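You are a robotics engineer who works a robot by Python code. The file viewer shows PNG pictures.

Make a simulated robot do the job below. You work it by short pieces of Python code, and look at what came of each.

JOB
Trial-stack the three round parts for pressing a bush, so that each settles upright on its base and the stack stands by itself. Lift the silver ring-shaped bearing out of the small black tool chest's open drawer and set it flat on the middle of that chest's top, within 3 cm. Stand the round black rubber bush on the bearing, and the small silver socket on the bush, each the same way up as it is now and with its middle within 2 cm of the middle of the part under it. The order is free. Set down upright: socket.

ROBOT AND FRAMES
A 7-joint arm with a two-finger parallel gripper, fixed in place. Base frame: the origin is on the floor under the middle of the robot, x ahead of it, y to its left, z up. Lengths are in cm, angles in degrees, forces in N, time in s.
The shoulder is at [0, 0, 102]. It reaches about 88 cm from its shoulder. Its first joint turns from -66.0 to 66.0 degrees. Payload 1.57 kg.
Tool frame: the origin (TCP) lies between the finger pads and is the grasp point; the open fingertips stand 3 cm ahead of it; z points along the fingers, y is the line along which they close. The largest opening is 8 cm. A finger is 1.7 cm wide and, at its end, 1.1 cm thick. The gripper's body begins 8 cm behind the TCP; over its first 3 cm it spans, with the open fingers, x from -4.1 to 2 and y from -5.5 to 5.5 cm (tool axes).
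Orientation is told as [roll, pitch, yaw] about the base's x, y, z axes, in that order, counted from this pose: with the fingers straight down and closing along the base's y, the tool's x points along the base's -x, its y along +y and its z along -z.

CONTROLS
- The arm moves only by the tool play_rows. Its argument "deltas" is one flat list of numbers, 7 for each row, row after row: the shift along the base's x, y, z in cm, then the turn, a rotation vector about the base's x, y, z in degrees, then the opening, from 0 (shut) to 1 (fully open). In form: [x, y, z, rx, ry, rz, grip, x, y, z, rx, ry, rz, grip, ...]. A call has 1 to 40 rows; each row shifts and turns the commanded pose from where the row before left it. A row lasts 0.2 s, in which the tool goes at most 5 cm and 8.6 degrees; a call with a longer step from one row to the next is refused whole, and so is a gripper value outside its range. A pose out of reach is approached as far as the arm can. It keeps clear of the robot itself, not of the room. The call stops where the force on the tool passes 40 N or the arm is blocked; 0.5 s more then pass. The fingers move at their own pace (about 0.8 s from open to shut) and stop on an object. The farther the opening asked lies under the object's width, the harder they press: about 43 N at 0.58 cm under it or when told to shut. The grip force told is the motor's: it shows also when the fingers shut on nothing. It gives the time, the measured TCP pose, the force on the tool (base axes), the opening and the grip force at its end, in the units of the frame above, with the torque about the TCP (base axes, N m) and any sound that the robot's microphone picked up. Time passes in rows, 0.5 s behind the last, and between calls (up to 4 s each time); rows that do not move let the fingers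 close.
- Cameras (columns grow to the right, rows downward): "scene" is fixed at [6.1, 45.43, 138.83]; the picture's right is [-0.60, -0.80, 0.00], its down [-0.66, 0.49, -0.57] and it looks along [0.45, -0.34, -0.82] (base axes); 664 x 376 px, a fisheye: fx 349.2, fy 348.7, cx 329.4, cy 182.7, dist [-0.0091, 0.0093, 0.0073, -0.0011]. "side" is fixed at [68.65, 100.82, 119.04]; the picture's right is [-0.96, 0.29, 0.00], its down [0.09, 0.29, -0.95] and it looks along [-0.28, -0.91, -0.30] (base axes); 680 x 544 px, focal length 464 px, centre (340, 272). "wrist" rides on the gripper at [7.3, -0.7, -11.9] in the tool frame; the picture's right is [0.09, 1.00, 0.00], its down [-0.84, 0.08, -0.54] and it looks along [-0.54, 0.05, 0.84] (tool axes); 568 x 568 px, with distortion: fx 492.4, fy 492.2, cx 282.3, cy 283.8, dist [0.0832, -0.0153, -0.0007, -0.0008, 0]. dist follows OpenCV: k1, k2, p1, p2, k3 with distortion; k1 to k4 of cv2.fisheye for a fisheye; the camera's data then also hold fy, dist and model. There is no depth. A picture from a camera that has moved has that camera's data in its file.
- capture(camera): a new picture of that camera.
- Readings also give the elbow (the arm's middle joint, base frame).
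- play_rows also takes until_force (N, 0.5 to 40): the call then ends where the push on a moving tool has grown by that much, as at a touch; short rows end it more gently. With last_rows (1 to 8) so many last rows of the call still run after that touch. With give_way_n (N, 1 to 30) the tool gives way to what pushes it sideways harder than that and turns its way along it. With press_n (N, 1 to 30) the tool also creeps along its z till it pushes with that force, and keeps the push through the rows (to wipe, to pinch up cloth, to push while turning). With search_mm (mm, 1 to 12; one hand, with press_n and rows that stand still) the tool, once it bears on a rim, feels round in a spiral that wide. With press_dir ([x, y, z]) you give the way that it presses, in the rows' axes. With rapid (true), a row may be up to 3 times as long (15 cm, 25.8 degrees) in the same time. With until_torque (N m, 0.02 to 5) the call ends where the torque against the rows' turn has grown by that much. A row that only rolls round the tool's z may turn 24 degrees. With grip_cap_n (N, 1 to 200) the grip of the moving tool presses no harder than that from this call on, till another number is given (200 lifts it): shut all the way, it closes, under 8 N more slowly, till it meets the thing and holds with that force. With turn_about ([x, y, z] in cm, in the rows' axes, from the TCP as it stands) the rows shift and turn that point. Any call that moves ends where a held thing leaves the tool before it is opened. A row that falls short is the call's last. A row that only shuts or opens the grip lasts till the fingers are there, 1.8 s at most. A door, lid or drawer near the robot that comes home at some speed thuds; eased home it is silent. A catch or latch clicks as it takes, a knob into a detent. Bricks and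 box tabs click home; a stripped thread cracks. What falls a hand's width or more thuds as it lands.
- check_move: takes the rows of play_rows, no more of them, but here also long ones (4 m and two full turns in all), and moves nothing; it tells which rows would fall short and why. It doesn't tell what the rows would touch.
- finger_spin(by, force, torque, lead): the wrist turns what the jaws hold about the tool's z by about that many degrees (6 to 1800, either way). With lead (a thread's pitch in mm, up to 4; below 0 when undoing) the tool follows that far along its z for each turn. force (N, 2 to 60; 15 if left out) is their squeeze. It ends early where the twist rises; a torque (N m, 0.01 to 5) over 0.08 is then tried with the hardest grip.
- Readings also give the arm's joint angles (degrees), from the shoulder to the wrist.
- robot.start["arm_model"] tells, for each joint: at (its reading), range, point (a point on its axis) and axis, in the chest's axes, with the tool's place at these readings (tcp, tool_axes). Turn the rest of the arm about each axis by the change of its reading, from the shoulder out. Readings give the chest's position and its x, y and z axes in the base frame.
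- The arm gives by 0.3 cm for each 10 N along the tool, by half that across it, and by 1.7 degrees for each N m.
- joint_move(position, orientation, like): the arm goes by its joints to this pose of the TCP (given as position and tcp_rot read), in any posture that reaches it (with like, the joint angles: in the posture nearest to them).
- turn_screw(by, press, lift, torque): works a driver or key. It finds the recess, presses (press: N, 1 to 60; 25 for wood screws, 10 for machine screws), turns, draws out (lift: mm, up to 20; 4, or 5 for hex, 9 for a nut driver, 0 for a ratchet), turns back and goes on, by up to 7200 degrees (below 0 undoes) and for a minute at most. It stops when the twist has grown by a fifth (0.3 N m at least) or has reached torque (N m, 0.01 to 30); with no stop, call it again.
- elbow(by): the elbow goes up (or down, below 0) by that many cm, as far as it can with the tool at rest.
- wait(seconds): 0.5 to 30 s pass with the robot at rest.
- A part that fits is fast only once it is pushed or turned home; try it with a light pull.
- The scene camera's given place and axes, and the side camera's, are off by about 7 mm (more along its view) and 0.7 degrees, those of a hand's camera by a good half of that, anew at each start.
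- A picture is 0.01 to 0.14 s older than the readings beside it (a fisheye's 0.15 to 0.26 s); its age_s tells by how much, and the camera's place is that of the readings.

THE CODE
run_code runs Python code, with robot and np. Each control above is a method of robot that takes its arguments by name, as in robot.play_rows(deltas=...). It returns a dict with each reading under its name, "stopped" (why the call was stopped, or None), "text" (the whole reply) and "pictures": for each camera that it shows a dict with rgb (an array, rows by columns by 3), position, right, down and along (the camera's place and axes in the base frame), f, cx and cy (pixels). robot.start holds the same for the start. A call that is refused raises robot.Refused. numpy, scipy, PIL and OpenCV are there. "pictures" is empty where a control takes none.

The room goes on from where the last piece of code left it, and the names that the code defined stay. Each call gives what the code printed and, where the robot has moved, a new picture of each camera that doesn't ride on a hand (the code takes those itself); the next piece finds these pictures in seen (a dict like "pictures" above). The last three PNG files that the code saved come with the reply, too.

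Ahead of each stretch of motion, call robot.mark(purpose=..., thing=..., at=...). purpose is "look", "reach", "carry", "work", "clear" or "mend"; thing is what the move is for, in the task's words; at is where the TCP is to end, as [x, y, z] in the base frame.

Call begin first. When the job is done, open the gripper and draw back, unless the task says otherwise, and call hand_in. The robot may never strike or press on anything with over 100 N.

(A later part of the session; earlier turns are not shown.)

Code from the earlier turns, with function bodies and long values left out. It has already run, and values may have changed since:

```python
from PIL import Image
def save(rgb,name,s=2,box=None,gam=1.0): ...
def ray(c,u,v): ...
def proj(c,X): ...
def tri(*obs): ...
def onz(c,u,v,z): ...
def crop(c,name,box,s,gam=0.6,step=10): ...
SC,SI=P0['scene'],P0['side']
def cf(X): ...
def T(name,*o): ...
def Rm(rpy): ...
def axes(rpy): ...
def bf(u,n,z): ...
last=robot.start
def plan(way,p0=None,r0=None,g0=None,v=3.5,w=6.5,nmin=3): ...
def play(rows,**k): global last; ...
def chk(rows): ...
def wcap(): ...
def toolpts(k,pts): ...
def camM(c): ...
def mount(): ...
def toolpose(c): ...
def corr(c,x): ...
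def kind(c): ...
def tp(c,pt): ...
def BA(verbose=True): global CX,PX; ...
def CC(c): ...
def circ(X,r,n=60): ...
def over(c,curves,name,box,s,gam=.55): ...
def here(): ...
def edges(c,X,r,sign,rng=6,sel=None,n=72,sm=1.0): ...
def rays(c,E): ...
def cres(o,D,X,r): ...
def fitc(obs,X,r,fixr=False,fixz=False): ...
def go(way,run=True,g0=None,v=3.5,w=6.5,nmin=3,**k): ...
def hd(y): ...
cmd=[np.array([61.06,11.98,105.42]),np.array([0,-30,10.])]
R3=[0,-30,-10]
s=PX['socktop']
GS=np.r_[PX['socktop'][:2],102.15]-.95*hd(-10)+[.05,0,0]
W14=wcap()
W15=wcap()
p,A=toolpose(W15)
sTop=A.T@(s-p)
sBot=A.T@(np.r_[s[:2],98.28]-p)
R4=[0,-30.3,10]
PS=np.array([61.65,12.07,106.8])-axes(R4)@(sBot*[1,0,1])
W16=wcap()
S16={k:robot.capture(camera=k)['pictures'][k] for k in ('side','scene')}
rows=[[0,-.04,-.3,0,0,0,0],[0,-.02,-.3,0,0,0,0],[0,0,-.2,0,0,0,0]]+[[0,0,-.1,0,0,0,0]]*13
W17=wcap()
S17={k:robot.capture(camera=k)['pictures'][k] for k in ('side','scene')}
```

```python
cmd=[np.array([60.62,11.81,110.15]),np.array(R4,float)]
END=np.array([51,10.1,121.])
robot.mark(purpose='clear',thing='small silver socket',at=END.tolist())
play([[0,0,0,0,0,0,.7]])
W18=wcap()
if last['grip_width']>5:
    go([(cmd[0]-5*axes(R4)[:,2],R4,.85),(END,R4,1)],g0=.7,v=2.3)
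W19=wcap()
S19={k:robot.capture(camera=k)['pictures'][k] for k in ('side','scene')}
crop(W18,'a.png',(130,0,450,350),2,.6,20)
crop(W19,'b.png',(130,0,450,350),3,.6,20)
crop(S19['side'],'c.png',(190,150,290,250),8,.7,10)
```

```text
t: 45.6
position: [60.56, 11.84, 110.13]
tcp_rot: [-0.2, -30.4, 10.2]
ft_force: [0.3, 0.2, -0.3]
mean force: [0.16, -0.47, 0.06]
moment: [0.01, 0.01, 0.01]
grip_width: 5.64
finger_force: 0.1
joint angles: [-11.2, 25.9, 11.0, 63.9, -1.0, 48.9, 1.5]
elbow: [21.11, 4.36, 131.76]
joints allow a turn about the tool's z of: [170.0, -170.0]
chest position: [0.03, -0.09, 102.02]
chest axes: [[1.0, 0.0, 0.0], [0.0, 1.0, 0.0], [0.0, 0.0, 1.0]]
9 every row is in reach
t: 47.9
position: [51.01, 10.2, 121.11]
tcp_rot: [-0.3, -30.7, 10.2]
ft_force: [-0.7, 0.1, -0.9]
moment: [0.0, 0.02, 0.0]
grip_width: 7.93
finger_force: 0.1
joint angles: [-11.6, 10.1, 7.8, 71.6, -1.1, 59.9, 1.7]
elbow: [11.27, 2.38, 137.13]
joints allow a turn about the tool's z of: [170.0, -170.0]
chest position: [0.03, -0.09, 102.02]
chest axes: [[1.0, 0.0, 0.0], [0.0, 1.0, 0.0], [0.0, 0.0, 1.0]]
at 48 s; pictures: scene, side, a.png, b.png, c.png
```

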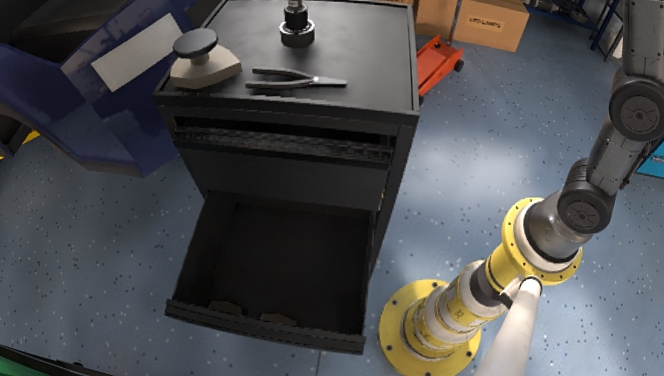

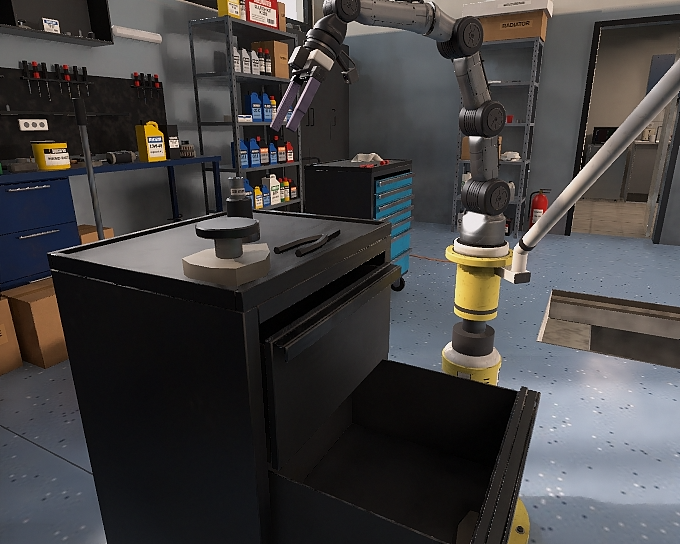

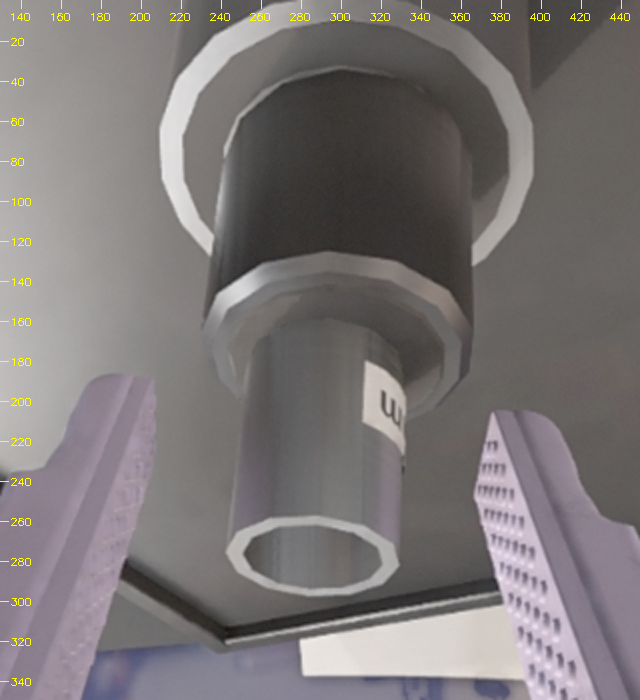

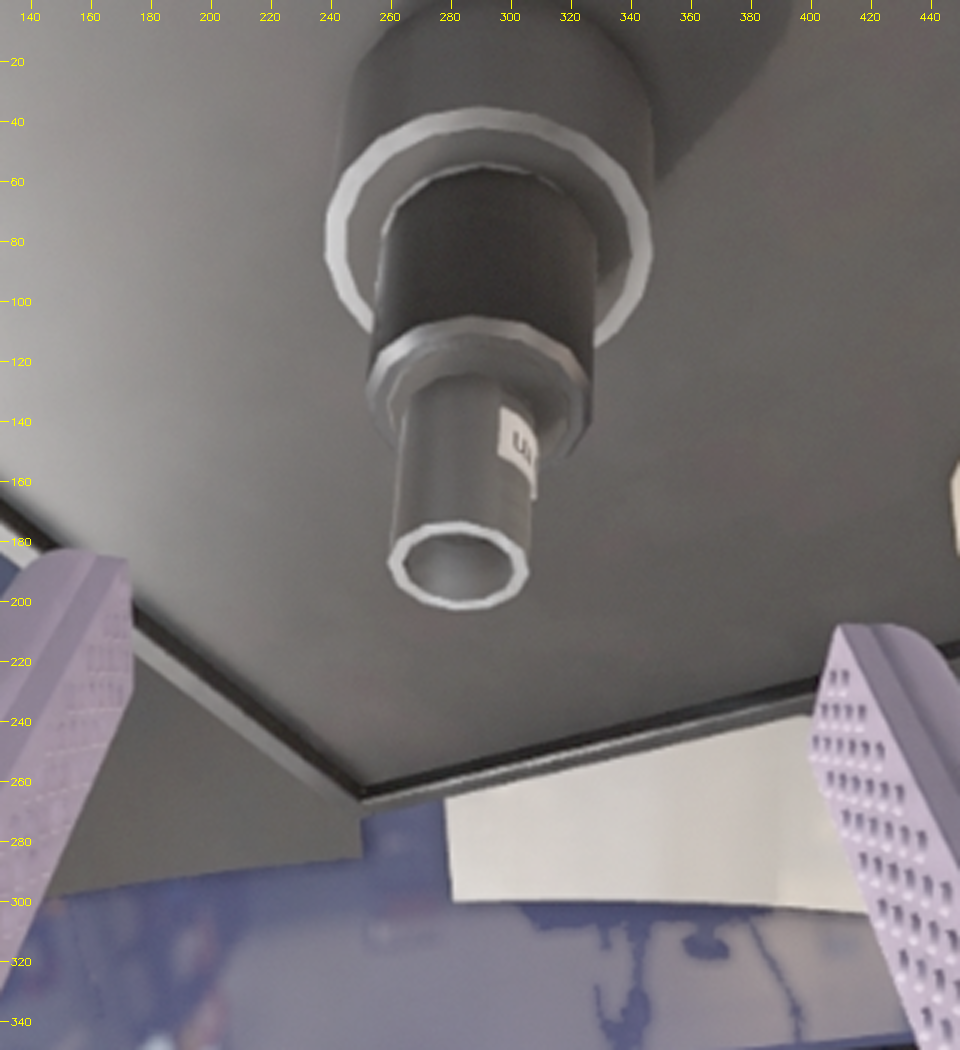

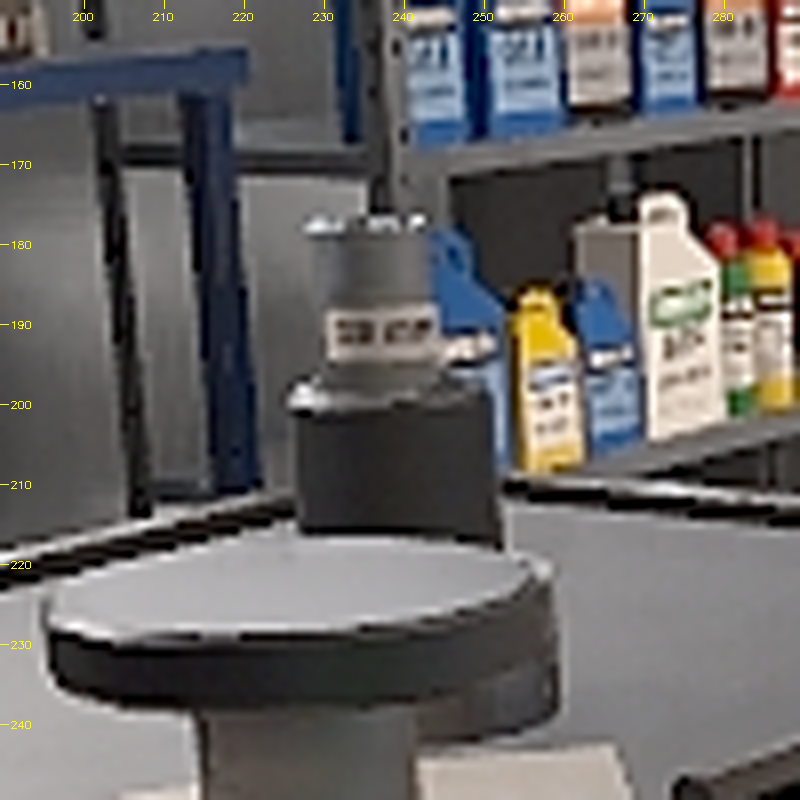

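```python
MID=np.mean([PX[k] for k in ('FL','FR','BL','BR')],0)
st,e=tri((CC(SI),235.7,177.3),(CC(W19),282.5,188.5))
print('middle',MID.round(2),'socket top',st,e)
print('bearing-middle',np.linalg.norm((PX['bear2']-MID)[:2]).round(2),'bush-bearing',np.linalg.norm((PX['boss']-PX['bear2'])[:2]).round(2),'socket-bush',np.linalg.norm((st-PX['boss'])[:2]).round(2))
W20=wcap()
over(W20,[circ(PX['bear2'],3.55),circ(PX['boss']-[0,0,.65],1.85),circ(st,1.37),circ(st-[0,0,3.78],1.37)],'a.png',(210,0,380,220),4,.6)
Image.fromarray(np.vstack([(255*(np.asarray(c['rgb'])/255.)**.6).astype(np.uint8) for c in (SC,S19['scene'])])).save('b.png')
```

```text
middle [61.74 12.14 98.9 ] socket top [ 61.8   12.15 109.93] [0.0, 0.0]
bearing-middle 0.17 bush-bearing 0.13 socket-bush 0.13
at 48 s; pictures: a.png, b.png
```

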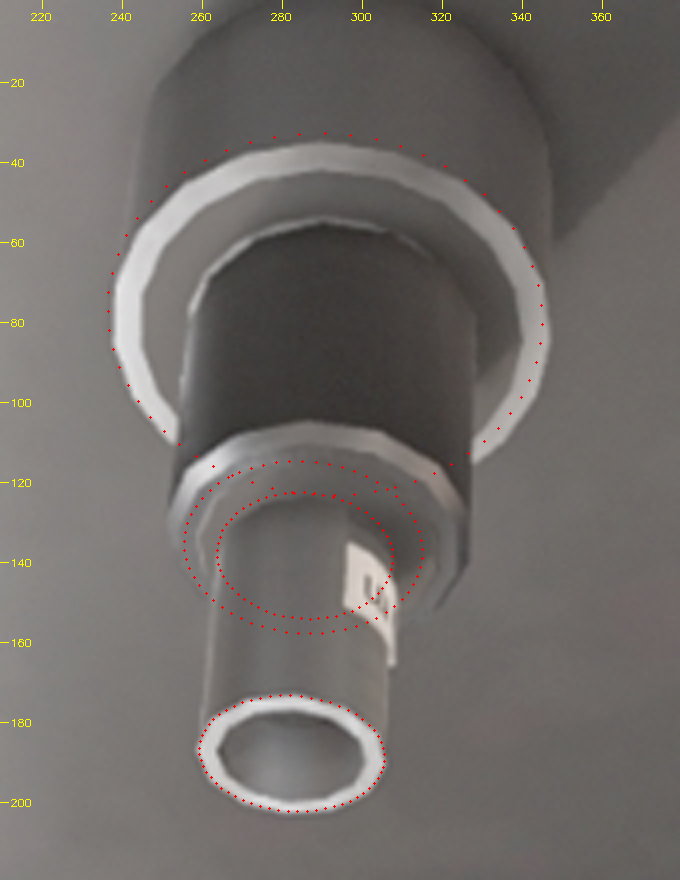

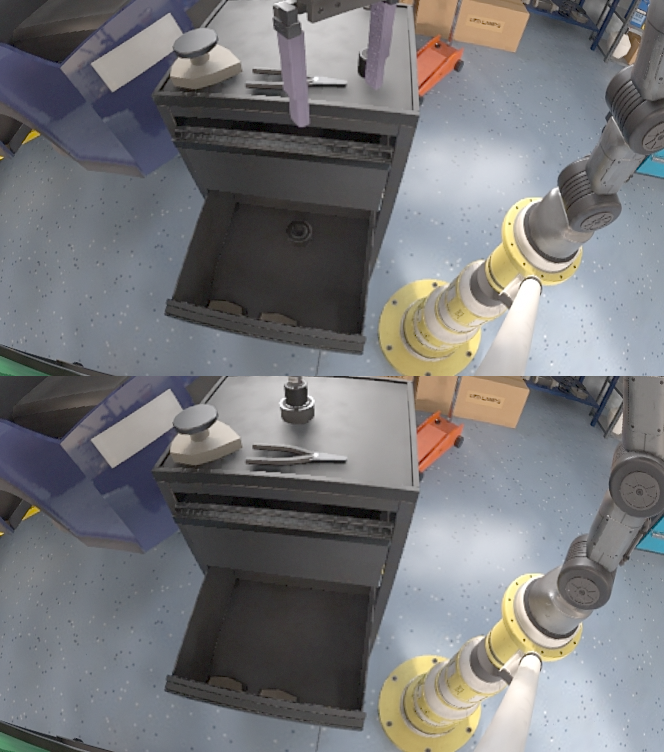

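Request:
hand_in()

```text
Handed in.
```

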